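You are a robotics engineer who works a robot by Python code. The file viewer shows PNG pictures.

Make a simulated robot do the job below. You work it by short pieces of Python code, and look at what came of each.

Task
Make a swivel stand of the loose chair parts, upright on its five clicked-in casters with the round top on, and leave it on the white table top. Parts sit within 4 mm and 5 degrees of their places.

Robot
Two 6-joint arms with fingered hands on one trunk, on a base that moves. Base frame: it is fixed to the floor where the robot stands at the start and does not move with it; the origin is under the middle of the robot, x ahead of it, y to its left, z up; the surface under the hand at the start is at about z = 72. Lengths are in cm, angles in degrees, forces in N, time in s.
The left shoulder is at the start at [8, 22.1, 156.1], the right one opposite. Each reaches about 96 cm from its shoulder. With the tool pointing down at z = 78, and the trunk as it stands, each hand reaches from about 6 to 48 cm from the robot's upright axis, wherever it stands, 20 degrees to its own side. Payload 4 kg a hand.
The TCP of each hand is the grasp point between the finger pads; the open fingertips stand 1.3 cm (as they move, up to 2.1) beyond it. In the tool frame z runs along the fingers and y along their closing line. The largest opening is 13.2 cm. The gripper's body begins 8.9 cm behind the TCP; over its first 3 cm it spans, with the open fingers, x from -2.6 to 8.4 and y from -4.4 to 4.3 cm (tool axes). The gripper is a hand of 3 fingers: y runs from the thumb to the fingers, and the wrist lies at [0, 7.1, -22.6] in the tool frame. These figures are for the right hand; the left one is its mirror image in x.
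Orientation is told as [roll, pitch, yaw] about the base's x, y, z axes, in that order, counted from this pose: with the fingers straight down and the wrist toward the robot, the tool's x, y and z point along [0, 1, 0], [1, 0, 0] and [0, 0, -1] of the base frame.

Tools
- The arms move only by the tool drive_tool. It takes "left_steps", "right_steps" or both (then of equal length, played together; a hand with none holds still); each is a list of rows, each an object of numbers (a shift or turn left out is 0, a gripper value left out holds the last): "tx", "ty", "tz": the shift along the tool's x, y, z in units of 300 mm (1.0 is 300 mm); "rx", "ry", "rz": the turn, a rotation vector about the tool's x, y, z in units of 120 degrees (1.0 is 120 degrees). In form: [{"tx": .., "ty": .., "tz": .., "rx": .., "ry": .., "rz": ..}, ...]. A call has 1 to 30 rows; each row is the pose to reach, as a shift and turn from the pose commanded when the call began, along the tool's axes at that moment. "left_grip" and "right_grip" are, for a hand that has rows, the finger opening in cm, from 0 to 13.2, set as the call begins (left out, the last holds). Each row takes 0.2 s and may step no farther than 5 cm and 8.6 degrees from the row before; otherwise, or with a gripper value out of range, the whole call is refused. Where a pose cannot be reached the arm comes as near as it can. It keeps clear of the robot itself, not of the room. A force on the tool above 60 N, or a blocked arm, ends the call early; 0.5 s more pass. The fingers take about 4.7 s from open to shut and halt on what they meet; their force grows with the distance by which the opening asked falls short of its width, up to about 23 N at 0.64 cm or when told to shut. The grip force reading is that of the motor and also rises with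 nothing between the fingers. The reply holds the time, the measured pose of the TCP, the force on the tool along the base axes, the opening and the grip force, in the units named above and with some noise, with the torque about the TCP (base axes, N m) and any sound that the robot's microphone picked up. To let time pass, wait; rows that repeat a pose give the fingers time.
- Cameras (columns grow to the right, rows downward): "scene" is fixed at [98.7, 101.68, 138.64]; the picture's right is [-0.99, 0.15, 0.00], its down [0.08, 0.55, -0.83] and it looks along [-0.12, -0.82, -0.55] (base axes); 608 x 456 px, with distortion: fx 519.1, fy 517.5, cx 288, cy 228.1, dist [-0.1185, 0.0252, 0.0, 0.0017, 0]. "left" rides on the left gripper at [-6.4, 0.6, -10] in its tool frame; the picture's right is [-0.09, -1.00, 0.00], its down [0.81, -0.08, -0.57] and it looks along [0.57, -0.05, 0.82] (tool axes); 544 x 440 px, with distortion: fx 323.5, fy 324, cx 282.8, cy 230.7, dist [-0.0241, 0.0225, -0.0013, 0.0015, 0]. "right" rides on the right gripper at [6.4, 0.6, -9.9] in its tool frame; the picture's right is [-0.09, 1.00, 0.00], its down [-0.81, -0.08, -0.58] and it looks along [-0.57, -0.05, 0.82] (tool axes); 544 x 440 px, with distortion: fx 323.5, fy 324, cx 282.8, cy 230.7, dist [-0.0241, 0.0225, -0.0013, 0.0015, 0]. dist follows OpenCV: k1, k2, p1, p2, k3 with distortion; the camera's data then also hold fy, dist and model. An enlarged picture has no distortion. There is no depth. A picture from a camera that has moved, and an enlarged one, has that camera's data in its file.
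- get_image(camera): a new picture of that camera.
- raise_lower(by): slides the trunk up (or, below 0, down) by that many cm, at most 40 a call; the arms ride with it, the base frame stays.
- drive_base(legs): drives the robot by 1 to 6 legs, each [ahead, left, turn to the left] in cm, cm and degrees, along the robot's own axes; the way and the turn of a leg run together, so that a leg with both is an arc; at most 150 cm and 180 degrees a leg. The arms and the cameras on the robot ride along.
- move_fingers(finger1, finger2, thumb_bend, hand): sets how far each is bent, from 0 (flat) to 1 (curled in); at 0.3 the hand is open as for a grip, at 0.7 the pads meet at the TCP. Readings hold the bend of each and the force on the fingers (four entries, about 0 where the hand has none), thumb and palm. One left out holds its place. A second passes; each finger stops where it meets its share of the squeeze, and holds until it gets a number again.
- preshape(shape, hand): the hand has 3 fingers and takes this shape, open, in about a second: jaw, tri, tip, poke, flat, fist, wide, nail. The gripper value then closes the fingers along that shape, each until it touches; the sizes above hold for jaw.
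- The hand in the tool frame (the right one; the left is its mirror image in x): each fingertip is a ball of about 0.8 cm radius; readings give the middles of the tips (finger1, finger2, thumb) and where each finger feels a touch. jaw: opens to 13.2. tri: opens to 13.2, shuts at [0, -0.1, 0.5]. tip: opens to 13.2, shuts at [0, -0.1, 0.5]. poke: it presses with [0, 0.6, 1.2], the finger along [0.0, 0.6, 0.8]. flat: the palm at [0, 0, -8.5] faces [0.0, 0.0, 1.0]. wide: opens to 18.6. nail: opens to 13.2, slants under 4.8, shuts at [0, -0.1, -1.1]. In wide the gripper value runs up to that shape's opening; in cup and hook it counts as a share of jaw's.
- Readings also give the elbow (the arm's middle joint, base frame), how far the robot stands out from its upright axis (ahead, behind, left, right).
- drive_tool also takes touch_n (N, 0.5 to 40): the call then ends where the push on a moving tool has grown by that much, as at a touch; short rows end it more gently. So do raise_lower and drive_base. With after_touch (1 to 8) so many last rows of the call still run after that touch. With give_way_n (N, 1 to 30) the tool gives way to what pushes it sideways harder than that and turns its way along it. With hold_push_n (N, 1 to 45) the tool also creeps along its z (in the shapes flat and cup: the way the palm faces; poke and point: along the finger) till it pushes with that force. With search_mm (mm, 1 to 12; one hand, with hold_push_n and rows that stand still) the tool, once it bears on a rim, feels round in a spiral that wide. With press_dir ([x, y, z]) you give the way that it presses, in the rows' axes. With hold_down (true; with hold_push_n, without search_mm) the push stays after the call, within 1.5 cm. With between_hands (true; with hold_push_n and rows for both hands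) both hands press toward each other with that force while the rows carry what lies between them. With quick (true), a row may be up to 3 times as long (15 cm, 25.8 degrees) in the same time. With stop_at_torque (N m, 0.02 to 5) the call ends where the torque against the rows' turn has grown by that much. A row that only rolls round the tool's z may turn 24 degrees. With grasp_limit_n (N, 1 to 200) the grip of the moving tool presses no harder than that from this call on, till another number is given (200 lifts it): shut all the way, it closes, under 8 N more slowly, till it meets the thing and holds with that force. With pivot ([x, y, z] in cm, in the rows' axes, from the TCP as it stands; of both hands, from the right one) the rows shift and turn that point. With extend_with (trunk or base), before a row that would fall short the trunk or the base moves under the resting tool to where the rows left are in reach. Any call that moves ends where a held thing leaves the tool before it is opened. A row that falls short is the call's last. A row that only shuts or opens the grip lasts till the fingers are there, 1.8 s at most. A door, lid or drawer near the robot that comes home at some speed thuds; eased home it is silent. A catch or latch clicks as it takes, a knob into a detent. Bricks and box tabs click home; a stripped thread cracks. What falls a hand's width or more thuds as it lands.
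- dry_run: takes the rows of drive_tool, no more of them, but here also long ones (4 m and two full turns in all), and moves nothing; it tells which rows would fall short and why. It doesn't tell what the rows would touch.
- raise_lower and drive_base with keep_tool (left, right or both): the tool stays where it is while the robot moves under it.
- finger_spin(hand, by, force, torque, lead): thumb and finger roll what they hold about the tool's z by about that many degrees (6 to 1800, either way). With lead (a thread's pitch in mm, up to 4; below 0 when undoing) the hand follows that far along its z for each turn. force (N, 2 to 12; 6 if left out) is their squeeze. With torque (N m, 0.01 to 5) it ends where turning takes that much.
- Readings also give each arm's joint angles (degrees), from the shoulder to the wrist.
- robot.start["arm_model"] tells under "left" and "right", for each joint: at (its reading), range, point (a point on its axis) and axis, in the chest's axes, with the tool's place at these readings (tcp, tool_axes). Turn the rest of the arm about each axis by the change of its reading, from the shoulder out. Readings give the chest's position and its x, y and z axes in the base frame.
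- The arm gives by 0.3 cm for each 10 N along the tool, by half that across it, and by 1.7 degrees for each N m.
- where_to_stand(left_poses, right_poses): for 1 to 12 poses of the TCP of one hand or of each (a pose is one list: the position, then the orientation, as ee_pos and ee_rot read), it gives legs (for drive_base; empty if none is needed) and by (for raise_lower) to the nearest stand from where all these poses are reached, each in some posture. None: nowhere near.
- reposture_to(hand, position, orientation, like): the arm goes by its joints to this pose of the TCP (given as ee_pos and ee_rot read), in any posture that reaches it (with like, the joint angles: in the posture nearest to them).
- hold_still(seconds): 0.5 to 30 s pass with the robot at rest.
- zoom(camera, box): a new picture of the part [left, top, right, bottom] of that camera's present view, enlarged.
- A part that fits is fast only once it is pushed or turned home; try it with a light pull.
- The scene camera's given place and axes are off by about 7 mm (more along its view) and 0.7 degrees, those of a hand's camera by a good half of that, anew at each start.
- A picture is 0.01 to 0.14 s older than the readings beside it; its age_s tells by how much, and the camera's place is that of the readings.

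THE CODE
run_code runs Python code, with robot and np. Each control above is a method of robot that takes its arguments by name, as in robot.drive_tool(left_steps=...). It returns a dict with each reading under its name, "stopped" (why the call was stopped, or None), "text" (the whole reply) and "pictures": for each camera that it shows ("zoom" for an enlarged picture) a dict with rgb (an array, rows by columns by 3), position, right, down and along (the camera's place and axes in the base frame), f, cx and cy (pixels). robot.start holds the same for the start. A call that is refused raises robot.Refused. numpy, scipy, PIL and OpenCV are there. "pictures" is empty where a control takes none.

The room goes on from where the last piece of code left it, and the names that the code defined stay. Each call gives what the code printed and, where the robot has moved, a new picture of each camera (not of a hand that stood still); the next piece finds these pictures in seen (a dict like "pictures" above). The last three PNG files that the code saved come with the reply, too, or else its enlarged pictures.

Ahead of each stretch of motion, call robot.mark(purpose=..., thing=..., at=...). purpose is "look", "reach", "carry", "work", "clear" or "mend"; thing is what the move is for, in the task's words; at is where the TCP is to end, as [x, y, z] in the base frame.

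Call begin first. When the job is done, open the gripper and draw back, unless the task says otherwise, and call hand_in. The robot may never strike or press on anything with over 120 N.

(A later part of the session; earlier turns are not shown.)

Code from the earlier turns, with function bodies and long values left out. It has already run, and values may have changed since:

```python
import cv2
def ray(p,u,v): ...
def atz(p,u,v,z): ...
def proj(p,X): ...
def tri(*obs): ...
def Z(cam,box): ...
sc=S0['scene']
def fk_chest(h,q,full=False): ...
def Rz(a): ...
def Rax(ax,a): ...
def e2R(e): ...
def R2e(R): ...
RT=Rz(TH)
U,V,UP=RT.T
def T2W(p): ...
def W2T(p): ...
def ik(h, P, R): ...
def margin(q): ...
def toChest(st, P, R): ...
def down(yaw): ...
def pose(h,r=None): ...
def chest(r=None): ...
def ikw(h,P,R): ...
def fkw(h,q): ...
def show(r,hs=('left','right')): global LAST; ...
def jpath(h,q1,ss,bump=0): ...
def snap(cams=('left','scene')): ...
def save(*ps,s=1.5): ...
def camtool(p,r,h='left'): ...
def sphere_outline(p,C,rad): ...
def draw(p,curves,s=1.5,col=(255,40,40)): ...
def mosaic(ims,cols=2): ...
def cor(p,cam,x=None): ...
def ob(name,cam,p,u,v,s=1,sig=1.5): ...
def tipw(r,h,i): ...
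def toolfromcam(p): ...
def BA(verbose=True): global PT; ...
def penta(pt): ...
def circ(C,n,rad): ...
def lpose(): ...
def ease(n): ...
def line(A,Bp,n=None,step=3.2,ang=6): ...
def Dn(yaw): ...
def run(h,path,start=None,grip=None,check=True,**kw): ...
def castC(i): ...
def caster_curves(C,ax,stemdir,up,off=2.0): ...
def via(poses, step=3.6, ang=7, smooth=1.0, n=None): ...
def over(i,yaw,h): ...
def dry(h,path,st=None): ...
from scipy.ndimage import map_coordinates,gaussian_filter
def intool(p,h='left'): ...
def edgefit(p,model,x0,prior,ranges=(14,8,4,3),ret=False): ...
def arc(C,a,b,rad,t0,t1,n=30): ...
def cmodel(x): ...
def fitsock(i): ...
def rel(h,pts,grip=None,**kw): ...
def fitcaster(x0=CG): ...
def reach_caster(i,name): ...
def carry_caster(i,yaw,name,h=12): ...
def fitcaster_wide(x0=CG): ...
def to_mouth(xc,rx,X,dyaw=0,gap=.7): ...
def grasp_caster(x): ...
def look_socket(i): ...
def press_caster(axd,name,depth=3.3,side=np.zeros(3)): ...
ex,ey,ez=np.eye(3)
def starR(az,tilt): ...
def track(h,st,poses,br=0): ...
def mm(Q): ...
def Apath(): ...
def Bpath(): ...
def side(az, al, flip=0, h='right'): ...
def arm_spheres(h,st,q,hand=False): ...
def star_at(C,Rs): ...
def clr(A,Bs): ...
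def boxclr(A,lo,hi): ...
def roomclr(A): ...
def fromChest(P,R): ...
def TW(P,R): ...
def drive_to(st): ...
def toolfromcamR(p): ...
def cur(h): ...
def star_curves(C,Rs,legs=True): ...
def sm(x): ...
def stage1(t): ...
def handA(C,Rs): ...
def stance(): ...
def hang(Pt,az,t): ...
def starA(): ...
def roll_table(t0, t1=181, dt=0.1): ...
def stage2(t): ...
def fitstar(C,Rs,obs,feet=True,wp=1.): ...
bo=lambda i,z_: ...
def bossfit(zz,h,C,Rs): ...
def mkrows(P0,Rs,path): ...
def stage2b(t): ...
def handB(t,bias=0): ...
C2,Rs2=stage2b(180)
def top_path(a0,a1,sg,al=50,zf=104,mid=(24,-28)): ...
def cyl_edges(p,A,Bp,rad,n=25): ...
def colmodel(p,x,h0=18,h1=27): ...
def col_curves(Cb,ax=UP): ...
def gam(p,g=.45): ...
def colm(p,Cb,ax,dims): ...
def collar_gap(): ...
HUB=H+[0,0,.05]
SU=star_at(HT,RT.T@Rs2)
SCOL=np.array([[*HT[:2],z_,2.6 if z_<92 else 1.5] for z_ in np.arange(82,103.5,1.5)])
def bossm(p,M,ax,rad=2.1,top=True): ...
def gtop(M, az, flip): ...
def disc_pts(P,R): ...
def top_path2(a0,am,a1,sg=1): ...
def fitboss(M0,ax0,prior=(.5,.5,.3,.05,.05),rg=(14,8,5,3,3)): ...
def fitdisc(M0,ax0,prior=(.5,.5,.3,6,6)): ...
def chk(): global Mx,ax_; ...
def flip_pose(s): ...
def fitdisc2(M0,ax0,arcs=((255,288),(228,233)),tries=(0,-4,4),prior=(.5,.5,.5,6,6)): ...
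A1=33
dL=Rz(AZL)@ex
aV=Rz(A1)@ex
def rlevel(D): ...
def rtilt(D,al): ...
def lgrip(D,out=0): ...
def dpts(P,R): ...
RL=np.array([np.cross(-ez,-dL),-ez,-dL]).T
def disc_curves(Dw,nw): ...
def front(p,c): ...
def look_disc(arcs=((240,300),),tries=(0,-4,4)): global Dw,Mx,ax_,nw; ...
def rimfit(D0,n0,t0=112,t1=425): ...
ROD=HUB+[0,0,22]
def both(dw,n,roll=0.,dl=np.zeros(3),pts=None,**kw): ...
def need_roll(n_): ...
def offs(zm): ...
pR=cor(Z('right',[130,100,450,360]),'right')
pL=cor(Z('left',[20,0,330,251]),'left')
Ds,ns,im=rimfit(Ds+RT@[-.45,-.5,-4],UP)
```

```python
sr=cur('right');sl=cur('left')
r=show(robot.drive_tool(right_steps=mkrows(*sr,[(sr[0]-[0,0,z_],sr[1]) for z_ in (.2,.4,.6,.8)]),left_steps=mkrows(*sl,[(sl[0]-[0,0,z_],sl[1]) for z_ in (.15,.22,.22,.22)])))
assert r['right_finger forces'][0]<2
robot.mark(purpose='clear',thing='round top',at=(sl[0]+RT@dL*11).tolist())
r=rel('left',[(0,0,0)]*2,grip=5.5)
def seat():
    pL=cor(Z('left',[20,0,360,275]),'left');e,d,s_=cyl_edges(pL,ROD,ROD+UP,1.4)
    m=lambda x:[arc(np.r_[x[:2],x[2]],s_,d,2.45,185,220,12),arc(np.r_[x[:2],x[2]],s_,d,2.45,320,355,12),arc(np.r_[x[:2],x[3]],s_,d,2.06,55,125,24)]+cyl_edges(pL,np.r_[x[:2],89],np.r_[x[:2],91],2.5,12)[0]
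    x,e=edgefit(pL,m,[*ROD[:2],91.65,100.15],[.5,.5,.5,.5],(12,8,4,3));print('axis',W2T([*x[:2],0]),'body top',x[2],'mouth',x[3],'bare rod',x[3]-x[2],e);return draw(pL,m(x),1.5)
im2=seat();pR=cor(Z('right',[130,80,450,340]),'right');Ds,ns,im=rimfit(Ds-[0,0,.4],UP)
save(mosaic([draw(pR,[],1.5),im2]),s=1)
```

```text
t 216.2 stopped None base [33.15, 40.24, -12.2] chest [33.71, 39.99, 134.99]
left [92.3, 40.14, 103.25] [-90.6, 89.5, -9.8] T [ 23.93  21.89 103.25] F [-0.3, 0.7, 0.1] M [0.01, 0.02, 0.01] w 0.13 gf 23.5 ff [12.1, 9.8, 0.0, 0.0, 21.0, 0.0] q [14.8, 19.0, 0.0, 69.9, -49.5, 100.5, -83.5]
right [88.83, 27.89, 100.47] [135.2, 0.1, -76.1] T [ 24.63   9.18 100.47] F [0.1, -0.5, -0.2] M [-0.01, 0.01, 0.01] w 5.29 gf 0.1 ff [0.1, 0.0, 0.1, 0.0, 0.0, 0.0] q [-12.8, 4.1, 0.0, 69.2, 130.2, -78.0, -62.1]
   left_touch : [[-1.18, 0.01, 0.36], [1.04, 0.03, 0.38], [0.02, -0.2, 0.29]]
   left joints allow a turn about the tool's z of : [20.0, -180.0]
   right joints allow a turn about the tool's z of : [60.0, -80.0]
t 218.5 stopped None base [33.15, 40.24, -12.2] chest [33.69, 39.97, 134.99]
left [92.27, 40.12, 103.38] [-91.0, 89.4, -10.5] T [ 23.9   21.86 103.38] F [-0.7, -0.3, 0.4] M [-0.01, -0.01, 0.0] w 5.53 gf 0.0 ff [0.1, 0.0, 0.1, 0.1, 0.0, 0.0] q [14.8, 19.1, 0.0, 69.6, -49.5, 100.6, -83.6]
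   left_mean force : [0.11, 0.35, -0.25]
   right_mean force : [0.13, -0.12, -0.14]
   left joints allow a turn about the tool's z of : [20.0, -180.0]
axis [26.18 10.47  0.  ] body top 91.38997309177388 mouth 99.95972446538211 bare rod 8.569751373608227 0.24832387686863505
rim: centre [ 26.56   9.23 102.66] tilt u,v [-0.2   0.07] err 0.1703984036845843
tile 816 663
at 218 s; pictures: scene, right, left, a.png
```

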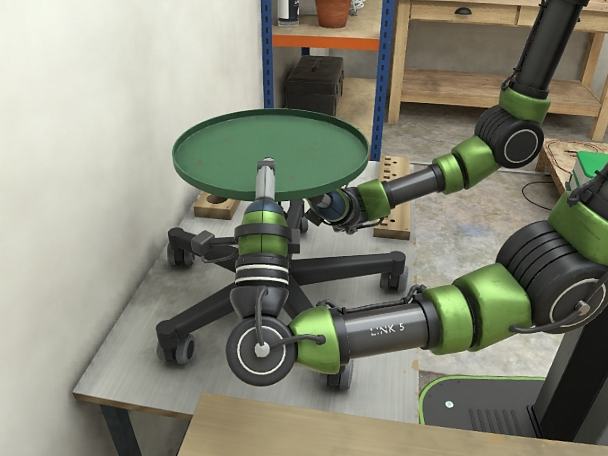

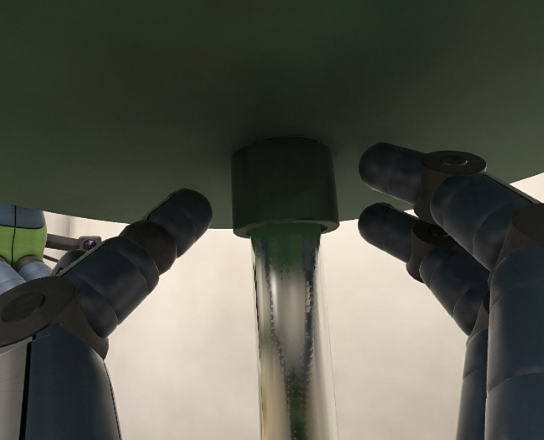

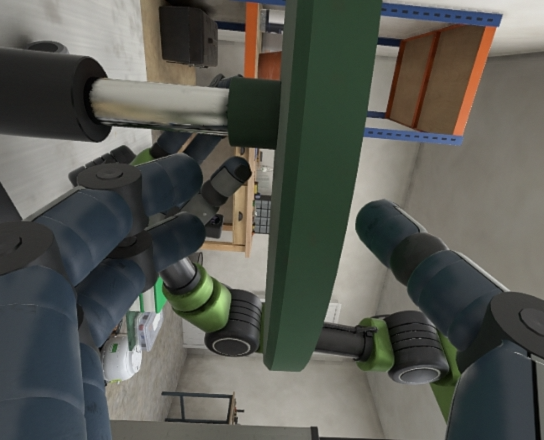

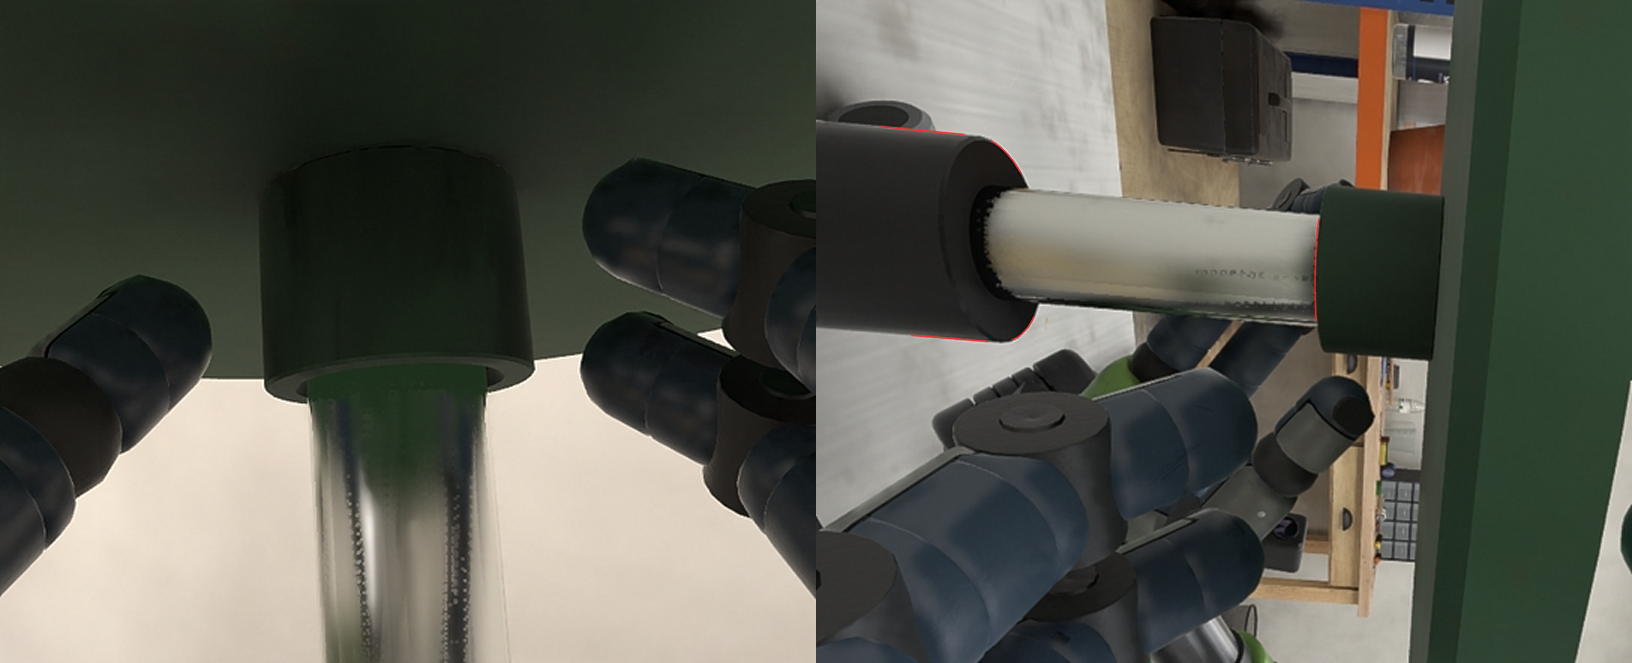

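```python
sr=cur('right');sl=cur('left');st_=stance()
Rp=RT@Rz(22)@Rax(RL[:,0],-60)@RL;print(RT.T@Rp);assert Rp[2,2]<-.8
TOP=T2W([26.2,10.45,103.5]);Pp=TOP-Rp[:,2]*1.0+[0,0,.5]
N=24
pl=via([sl,(sl[0]-sl[1][:,2]*9,sl[1]),(sl[0]-sl[1][:,2]*9+[0,0,8.5],RT@Rz(6)@Rax(RL[:,0],-15)@RL),(Pp+[0,0,6],Rp),(Pp+[0,0,1.5],Rp)],n=N,smooth=.7)
pr=via([sr,(sr[0]-RT@aV*8-[0,0,.3],RT@side(A1,-43,0)),(T2W([10,-12,100]),RT@side(25,-36,0)),(T2W([7,-19,100]),RT@side(15,-30,0))],n=N)
Q=track('right',st_,[(W2T(P),RT.T@R) for P,R in pr]);Q2=track('left',st_,[(W2T(P),RT.T@R) for P,R in pl],1)
rim=np.concatenate([circ(W2T(TOP)+[0,0,h_],ez,r_) for h_,r_ in [(1,15),(0,15)]]+[circ(W2T(TOP)+[0,0,1],ez,15)@Rz(0).T]);rim=np.c_[rim,np.full(len(rim),.3)]
HS=np.array([[0,3.6,.5,1],[0,5,-1.5,1.1],[0,5.5,-4,1.3],[0,-3.7,.3,1],[0,-4.6,-1.5,1.1],[0,-5.5,-4,1.3],[0,0,-12,4.5],[-7,.6,-10.5,2]])
for (P,R),(P2,R2),q,q2 in list(zip(pr,pl,Q,Q2))[1::2]:
    a_=arm_spheres('right',st_,q);b_=arm_spheres('left',st_,q2);hs=HS.copy();hs[:,:3]=[W2T(P2+R2@t) for t in HS[:,:3]]
    print(W2T(P).round(),q.round(),'%.1f %.1f'%(clr(a_,SU),roomclr(a_)),'|',W2T(P2).round(),q2.round(),'%.1f %.1f hand-rim %.1f'%(clr(b_,rim),roomclr(b_),clr(hs,rim)))
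rr=mkrows(*sr,pr);rl=mkrows(*sl,pl);print(robot.dry_run(right_steps=rr,left_steps=rl)['text'])
```

```text
[[-0.85 -0.46  0.26]
 [-0.53  0.73 -0.42]
 [-0.   -0.5  -0.87]]
[ 23.   8. 100.] [-12.   2.   0.  72. 129. -78. -61.] 4.2 3.1 | [ 23.  24. 103.] [ 17.  21.   0.  66. -49. 103. -83.] 12.0 9.3 hand-rim 1.5
[ 21.   7. 100.] [-11.  -2.   0.  76. 129. -78. -59.] 4.9 3.2 | [ 23.  27. 103.] [ 21.  23.   0.  64. -49. 106. -81.] 15.1 9.3 hand-rim 1.9
[ 19.   5. 100.] [ -9.  -7.   0.  81. 128. -79. -57.] 5.8 3.3 | [ 22.  30. 104.] [ 24.  24.   0.  64. -50. 108. -79.] 18.2 10.5 hand-rim 4.6
[ 17.   3. 100.] [ -6. -11.   0.  86. 126. -80. -55.] 7.5 3.5 | [ 22.  31. 108.] [ 26.  22.   0.  78. -55. 101. -71.] 18.8 15.4 hand-rim 4.4
[ 16.  -0. 100.] [ -1. -15.   0.  90. 124. -82. -52.] 9.6 3.8 | [ 23.  30. 112.] [ 25.  22.   0.  91. -62.  95. -63.] 19.4 15.7 hand-rim 5.1
[ 14.  -3. 100.] [  6. -19.   0.  93. 122. -86. -48.] 12.3 4.1 | [ 23.  26. 112.] [ 21.  20.   0. 100. -73.  90. -58.] 16.7 15.3 hand-rim 2.8
[ 13.  -7. 100.] [ 14. -22.   0.  96. 119. -90. -44.] 15.2 4.5 | [ 24.  22. 111.] [ 16.  19.   0. 108. -86.  86. -52.] 14.6 15.3 hand-rim 2.3
[ 11. -10. 100.] [ 23. -24.   0.  99. 117. -96. -40.] 18.2 5.0 | [ 25.  18. 111.] [  9.  20.   0. 113. -99.  85. -45.] 13.6 15.8 hand-rim 3.4
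[ 10. -13. 100.] [  32.  -26.    0.  101.  114. -101.  -37.] 21.0 5.9 | [ 25.  15. 111.] [   2.   21.    0.  116. -112.   85.  -39.] 11.2 16.8 hand-rim 5.6
[  9. -15. 100.] [  41.  -28.    0.  103.  112. -105.  -33.] 23.4 7.4 | [ 26.  12. 111.] [  -5.   23.    0.  117. -123.   86.  -34.] 9.3 18.1 hand-rim 8.0
[  8. -17. 100.] [  49.  -30.    0.  105.  110. -108.  -30.] 25.4 8.9 | [ 26.  11. 109.] [  -7.   22.    0.  116. -127.   85.  -35.] 8.3 18.0 hand-rim 7.6
[  7. -19. 100.] [  55.  -30.    0.  106.  109. -111.  -28.] 26.9 10.1 | [ 26.  11. 106.] [  -7.   20.    0.  114. -126.   83.  -38.] 7.8 17.4 hand-rim 6.6
right hand would fall short: row 15, 16, 17, 18, 19, 20, 21, 22, 23, 24 (row 15: the arm would meet the robot's body; short by 0.8 cm and 0.0 degrees; no clear posture reaches the last pose from here; it does with the base -7.1 cm ahead and 7.1 to the left; it does with the tool turned by [-2.0, -30.0, 0.0] degrees about the base axes; with extend_with the robot looks for a place from which the rows are in reach)
left fingertips at the last pose, as now bent (base frame): [[91.2, 32.0, 104.2], [88.9, 31.5, 104.2], [91.4, 25.8, 107.8]]
right fingertips at the last pose, as now bent (base frame): [[62.6, 3.6, 101.3], [63.8, 3.5, 99.2], [63.6, 10.4, 100.2]]
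at 218 s; pictures: scene
```

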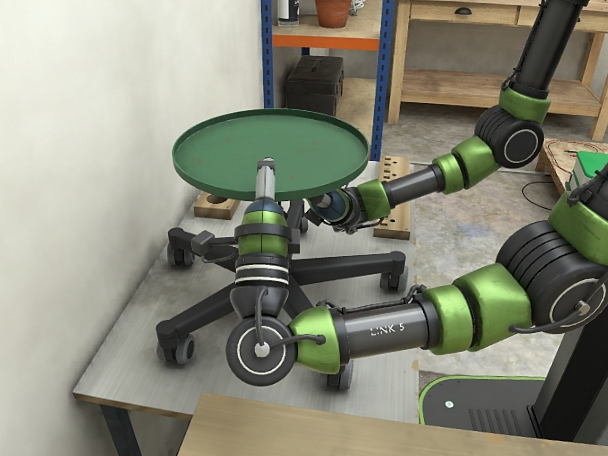

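```python
n1=11
pr=via([sr,(sr[0]-RT@aV*6.5-[0,0,.3],RT@side(A1,-42,0)),(T2W([19,-8,100]),RT@side(33,-36,0)),(T2W([19,-20,100]),RT@side(30,-32,0))],n=N)
Q=track('right',st_,[(W2T(P),RT.T@R) for P,R in pr])
HR=np.array([[1.2,3.4,.5,.9],[-1.2,3.4,.5,.9],[0,-3.5,.4,1],[0,-4.5,-1.5,1.1],[0,-5.5,-4,1.3]]);cc=[]
for (P,R),q in zip(pr,Q):
    a_=arm_spheres('right',st_,q);hs=HR.copy();hs[:,:3]=[W2T(P+R@t) for t in HR[:,:3]];cc.append([clr(a_,SU),roomclr(a_),clr(hs,SCOL+[0,0,0,.6]),max((P+R@t)[2] for t in ([7.4,0,-9.2],[8.8,0,-11.3]))])
print(np.min(cc,0),np.max(cc,0),mm(Q))
rr=mkrows(*sr,pr);t_=robot.dry_run(right_steps=rr,left_steps=rl)['text'];print(t_[:200])
assert 'every row' in t_ and np.min(cc,0)[:2].min()>2 and np.min(cc,0)[2]>.1
robot.mark(purpose='clear',thing='round top',at=pl[n1-1][0].tolist())
r=show(robot.drive_tool(right_steps=rr[:n1],left_steps=rl[:n1]));assert r['stopped'] is None
robot.mark(purpose='reach',thing='round top',at=Pp.tolist())
r=show(robot.drive_tool(right_steps=mkrows(*cur('right'),pr[n1:]),left_steps=mkrows(*cur('left'),pl[n1:]),left_grip=0.0,grasp_limit_n=12));print(r['left_fingertips'])
Ds,ns,im=rimfit(Ds-[0,0,.3],UP)
```

```text
[ 4.    3.12  0.91 99.15] [ 21.21   6.22  25.56 101.47] 5.523781954816158
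every row is in reach
left fingertips at the last pose, as now bent (base frame): [[91.2, 32.0, 104.2], [88.9, 31.5, 104.2], [91.4, 25.8, 107.8]]
right fingertips at the last pose, as now bent (base f
t 221.2 stopped None base [33.15, 40.24, -12.2] chest [33.68, 39.85, 135.05]
left [93.44, 46.2, 111.71] [0.8, 68.9, 90.0] T [ 23.03  27.99 111.71] F [-0.2, -0.1, 0.3] M [0.01, -0.03, -0.02] w 5.53 gf 0.0 ff [0.0, 0.0, 0.1, 0.0, 0.0, 0.0] q [23.8, 20.2, 0.0, 97.0, -67.5, 91.9, -60.2]
right [79.85, 18.96, 100.29] [128.3, 0.2, -75.6] T [ 19.05  -2.19 100.29] F [-0.3, -1.2, -1.5] M [-0.02, -0.01, -0.03] w 5.29 gf 0.0 ff [0.0, 0.0, 0.0, 0.1, 0.0, 0.0] q [6.0, -11.2, 0.0, 88.4, 120.2, -86.9, -43.2]
   left joints allow a turn about the tool's z of : [30.0, -150.0]
   right joints allow a turn about the tool's z of : [70.0, -100.0]
t 225.2 stopped None base [33.15, 40.24, -12.2] chest [33.72, 39.75, 135.14]
left [90.44, 28.98, 106.47] [0.3, 30.0, 103.0] T [ 25.8   10.73 106.47] F [0.2, 0.5, 0.2] M [0.02, -0.03, 0.0] w 0.0 gf 3.3 ff [0.0, 0.1, 0.1, 0.0, 0.0, 0.0] q [-6.7, 19.4, 0.0, 115.7, -126.3, 83.8, -37.2]
right [74.04, 2.22, 99.86] [122.0, -0.2, -79.1] T [ 19.01 -19.91  99.86] F [-0.4, -0.3, 0.1] M [-0.02, 0.02, -0.01] w 5.29 gf 0.0 ff [0.1, 0.1, 0.0, 0.0, 0.1, 0.1] q [39.8, -7.7, 0.0, 88.1, 112.1, -109.7, -24.2]
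   left joints allow a turn about the tool's z of : [50.0, -50.0]
   right joints allow a turn about the tool's z of : [80.0, -100.0]
[[-1.25, 0.52, 0.47], [1.22, 0.64, 0.46], [-0.01, -0.38, 0.24]]
rim: centre [ 26.37   9.64 102.9 ] tilt u,v [0.04 0.  ] err 0.02804415508552225
at 225 s; pictures: scene, right, left, 477_zoom.png
```

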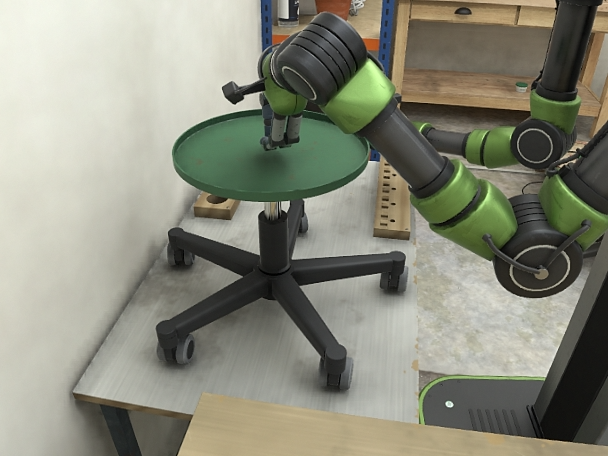

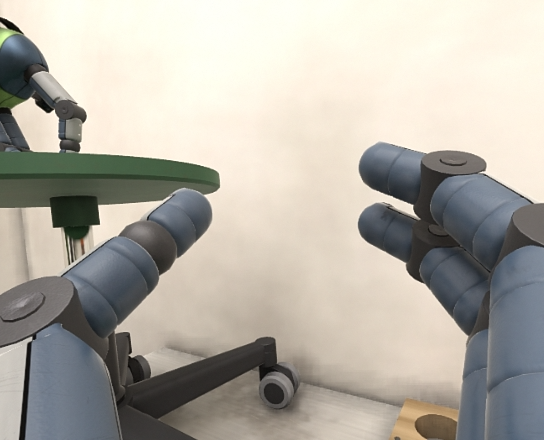

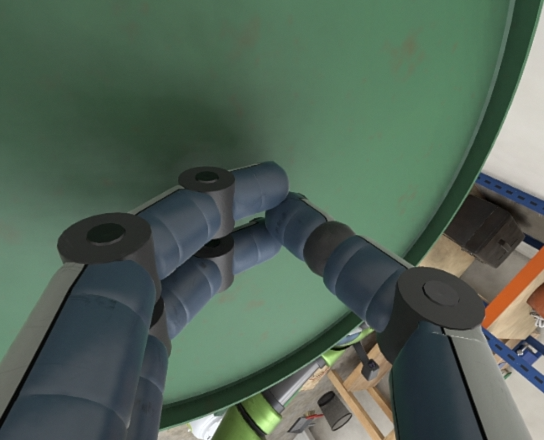

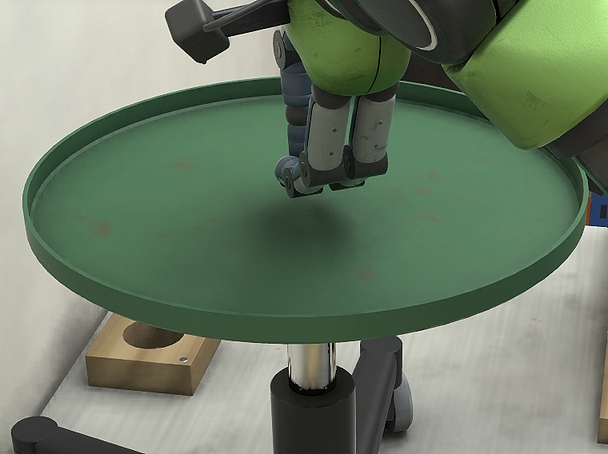

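```python
ref0=Z('scene',[222,170,326,280]);refR0=Z('right',[20,170,130,259])
sl=cur('left');robot.mark(purpose='work',thing='round top',at=Pp.tolist())
r=run('left',[(sl[0]-[0,0,z_],sl[1]) for z_ in (.5,1,1.3,1.55,1.8,2.0,2.2,2.4,2.6,2.8,3.0,3.2)],sl,touch_n=32);print(r['left_fingertips'])
ref1=Z('scene',[222,170,326,280]);refR1=Z('right',[20,170,130,259]);save(mosaic([ref0,ref1,refR0,refR1]),s=1)
```

```text
t 228.1 stopped None base [33.14, 40.24, -12.2] chest [33.29, 40.06, 135.23]
left [90.45, 29.32, 104.31] [-0.3, 30.5, 102.8] T [ 25.7   11.06 104.31] F [-1.6, 5.9, 24.2] M [0.07, 0.04, -0.01] w 0.0 gf 5.2 ff [13.4, 14.0, 0.0, 0.0, 0.0, 0.0] q [-6.4, 17.1, 0.0, 114.3, -125.6, 81.6, -40.5]
   left_touch : [[-1.01, 0.27, 0.68], [1.05, 0.33, 0.61], None]
   left joints allow a turn about the tool's z of : [60.0, -50.0]
[[-1.22, 0.12, 0.14], [1.19, -0.02, 0.21], [-0.04, -0.52, 0.45]]
tile 608 454
at 228 s; pictures: scene, left, a.png
```

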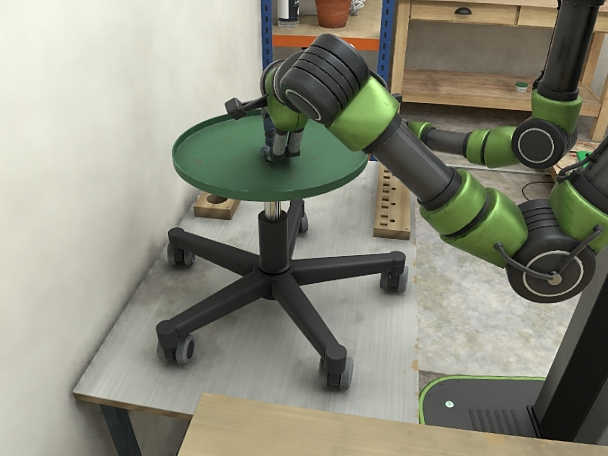

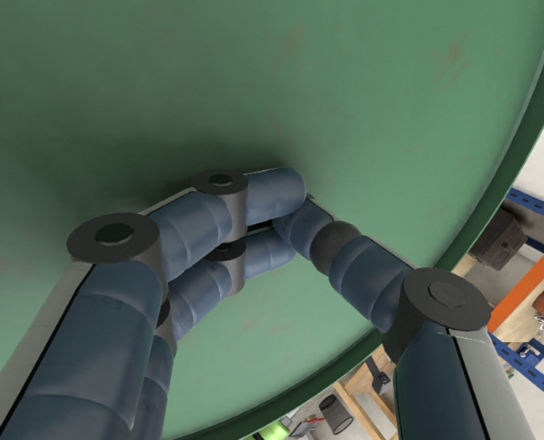

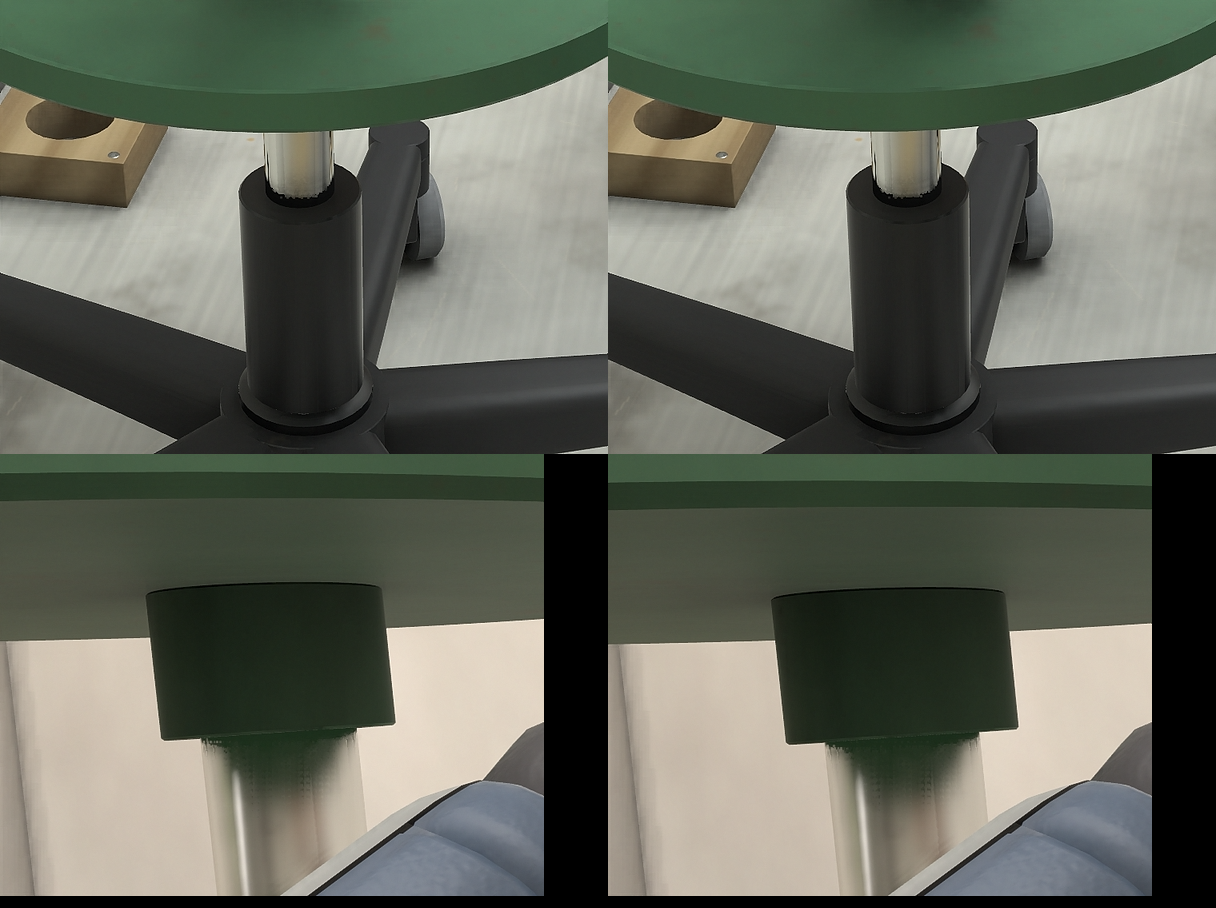

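```python
sl=cur('left');sr=cur('right')
endL=(T2W([19,40,120]),RT@Rz(35)@Rax(RL[:,0],-35)@RL);endR=(T2W([17,-24,103]),RT@side(30,-22,0))
pl=via([sl,(sl[0]+[0,0,9],sl[1]),endL],n=15);pr=line(sr,endR,n=15)
a=dict(left_steps=mkrows(*sl,pl),right_steps=mkrows(*sr,pr));t_=robot.dry_run(**a)['text'];print(t_[:200]);assert 'every row' in t_
robot.mark(purpose='clear',thing='swivel stand',at=endL[0].tolist())
r=show(robot.drive_tool(**a,left_grip=9,right_grip=9,grasp_limit_n=200))
Ds,ns,im=rimfit(Ds-[0,0,.3],UP);H,imc,_=collar_gap()
zq=cor(Z('scene',[60,90,480,420]),'scene')
zz=[]
for i in range(5):
    q=proj(cor(sc,'scene'),H+Rs2@bo(i,4.5))[0];zz.append(cv2.resize(Z('scene',[q[0]-36,q[1]-27,q[0]+36,q[1]+27])['rgb'],None,fx=.7,fy=.7,interpolation=cv2.INTER_AREA))
save(draw(zq,[],2),mosaic(zz+[cv2.resize(imc[454:,608:],None,fx=.7,fy=.7)],3),s=1)
```

```text
every row is in reach
left fingertips at the last pose, as now bent (base frame): [[94.8, 58.9, 118.8], [92.7, 57.8, 118.9], [94.0, 57.9, 119.2]]
right fingertips at the last pose, as now bent (base f
t 232.3 stopped None base [33.15, 40.24, -12.2] chest [33.78, 39.95, 135.12]
left [93.55, 58.5, 118.88] [0.7, 54.2, 116.7] T [ 19.13  39.66 118.88] F [0.2, -0.2, 0.6] M [0.01, -0.01, -0.01] w 8.95 gf 0.1 ff [0.0, 0.0, 0.0, 0.1, 0.1, 0.0] q [38.5, 22.7, 0.0, 119.1, -87.1, 86.9, -38.0]
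right [70.91, -1.06, 102.88] [112.2, 0.4, -79.0] T [ 17.11 -24.03 102.88] F [0.8, -0.5, -0.6] M [0.03, -0.03, 0.02] w 8.93 gf 0.0 ff [0.0, 0.0, 0.0, 0.0, 0.0, 0.0] q [50.6, -8.8, 0.0, 100.2, 109.5, -114.0, -4.9]
   left joints allow a turn about the tool's z of : [50.0, -110.0]
   right joints allow a turn about the tool's z of : [130.0, -100.0]
rim: centre [ 25.71  11.17 103.61] tilt u,v [-0.04 -0.46] err 0.12825183712249347
hub [26.17 10.44 81.1 ] 0.4644946386487868
tile 608 454
tile 426 318
at 232 s; pictures: scene, right, left, a.png, b.png
```

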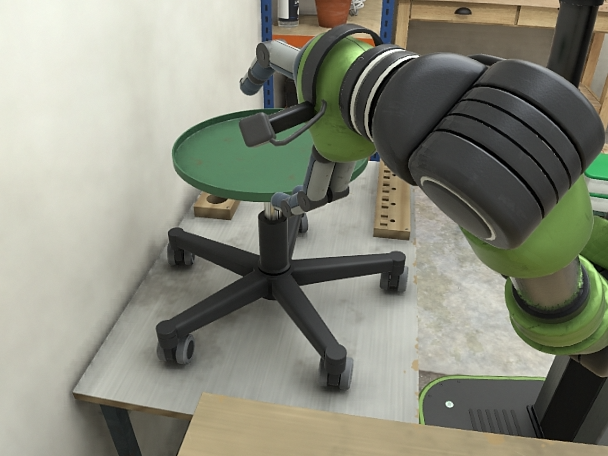

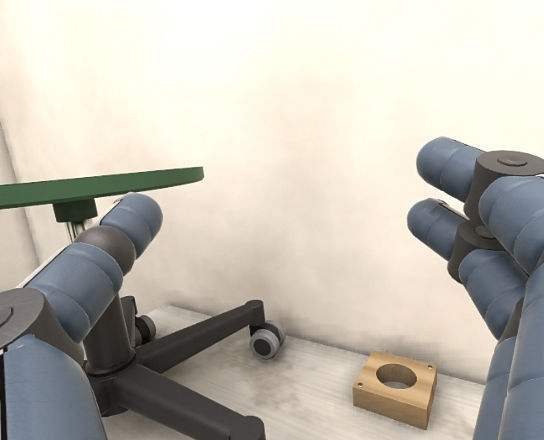

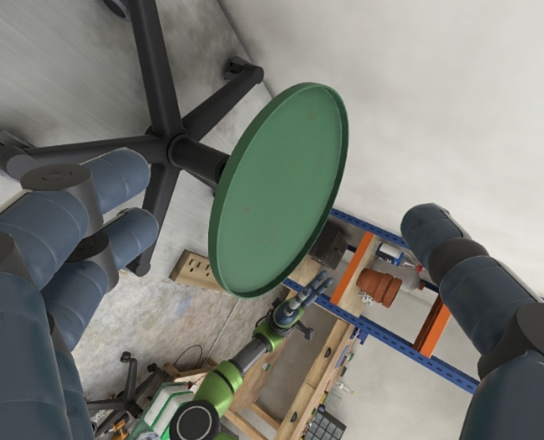

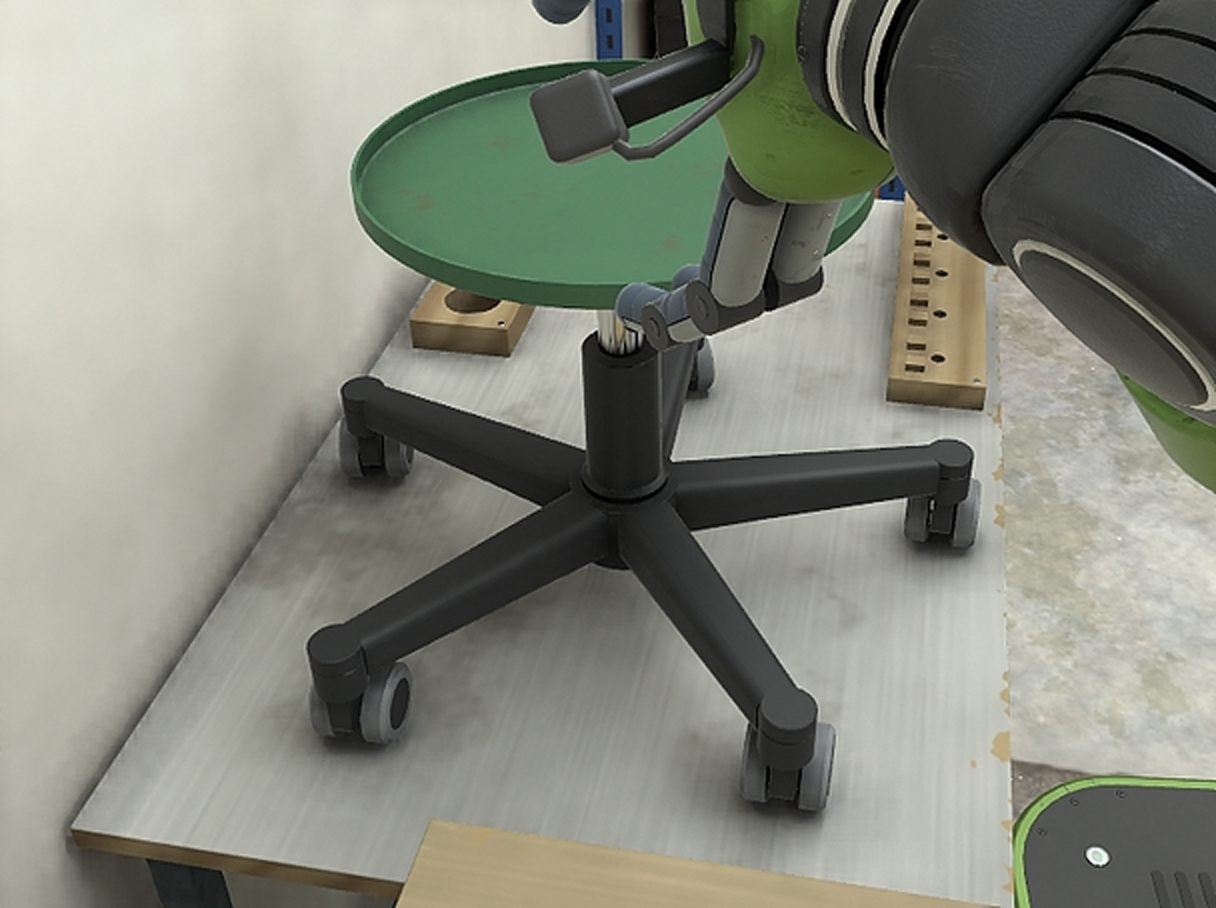

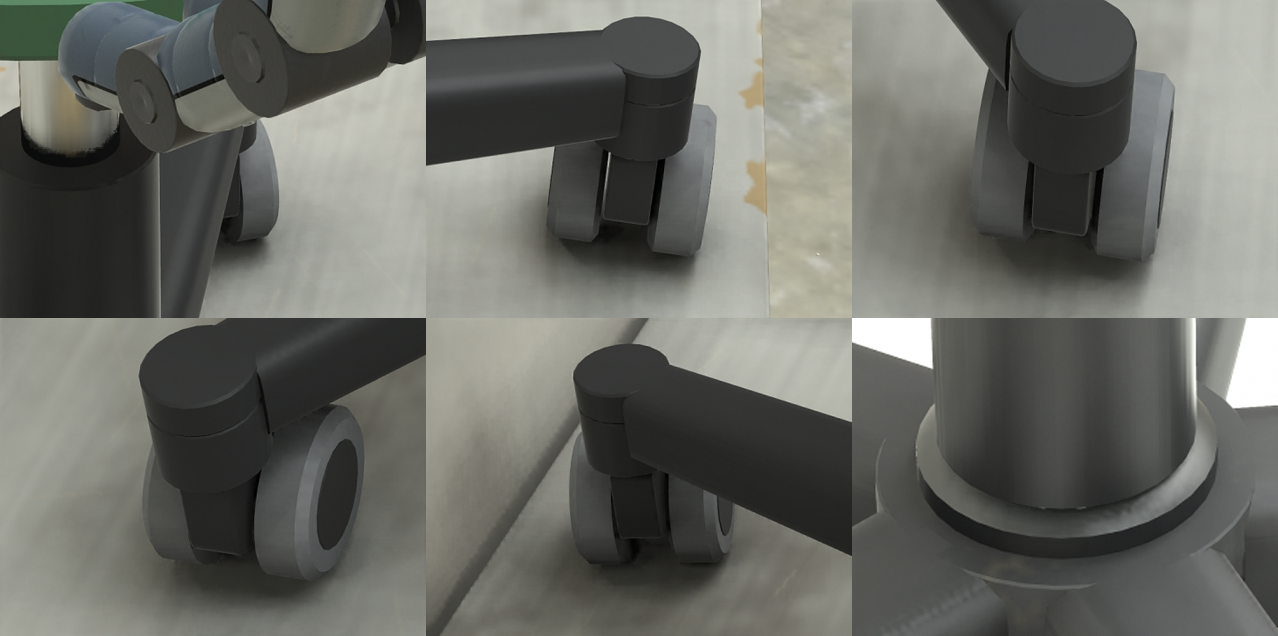

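Request:
hand_in()

```text
Handed in.
```

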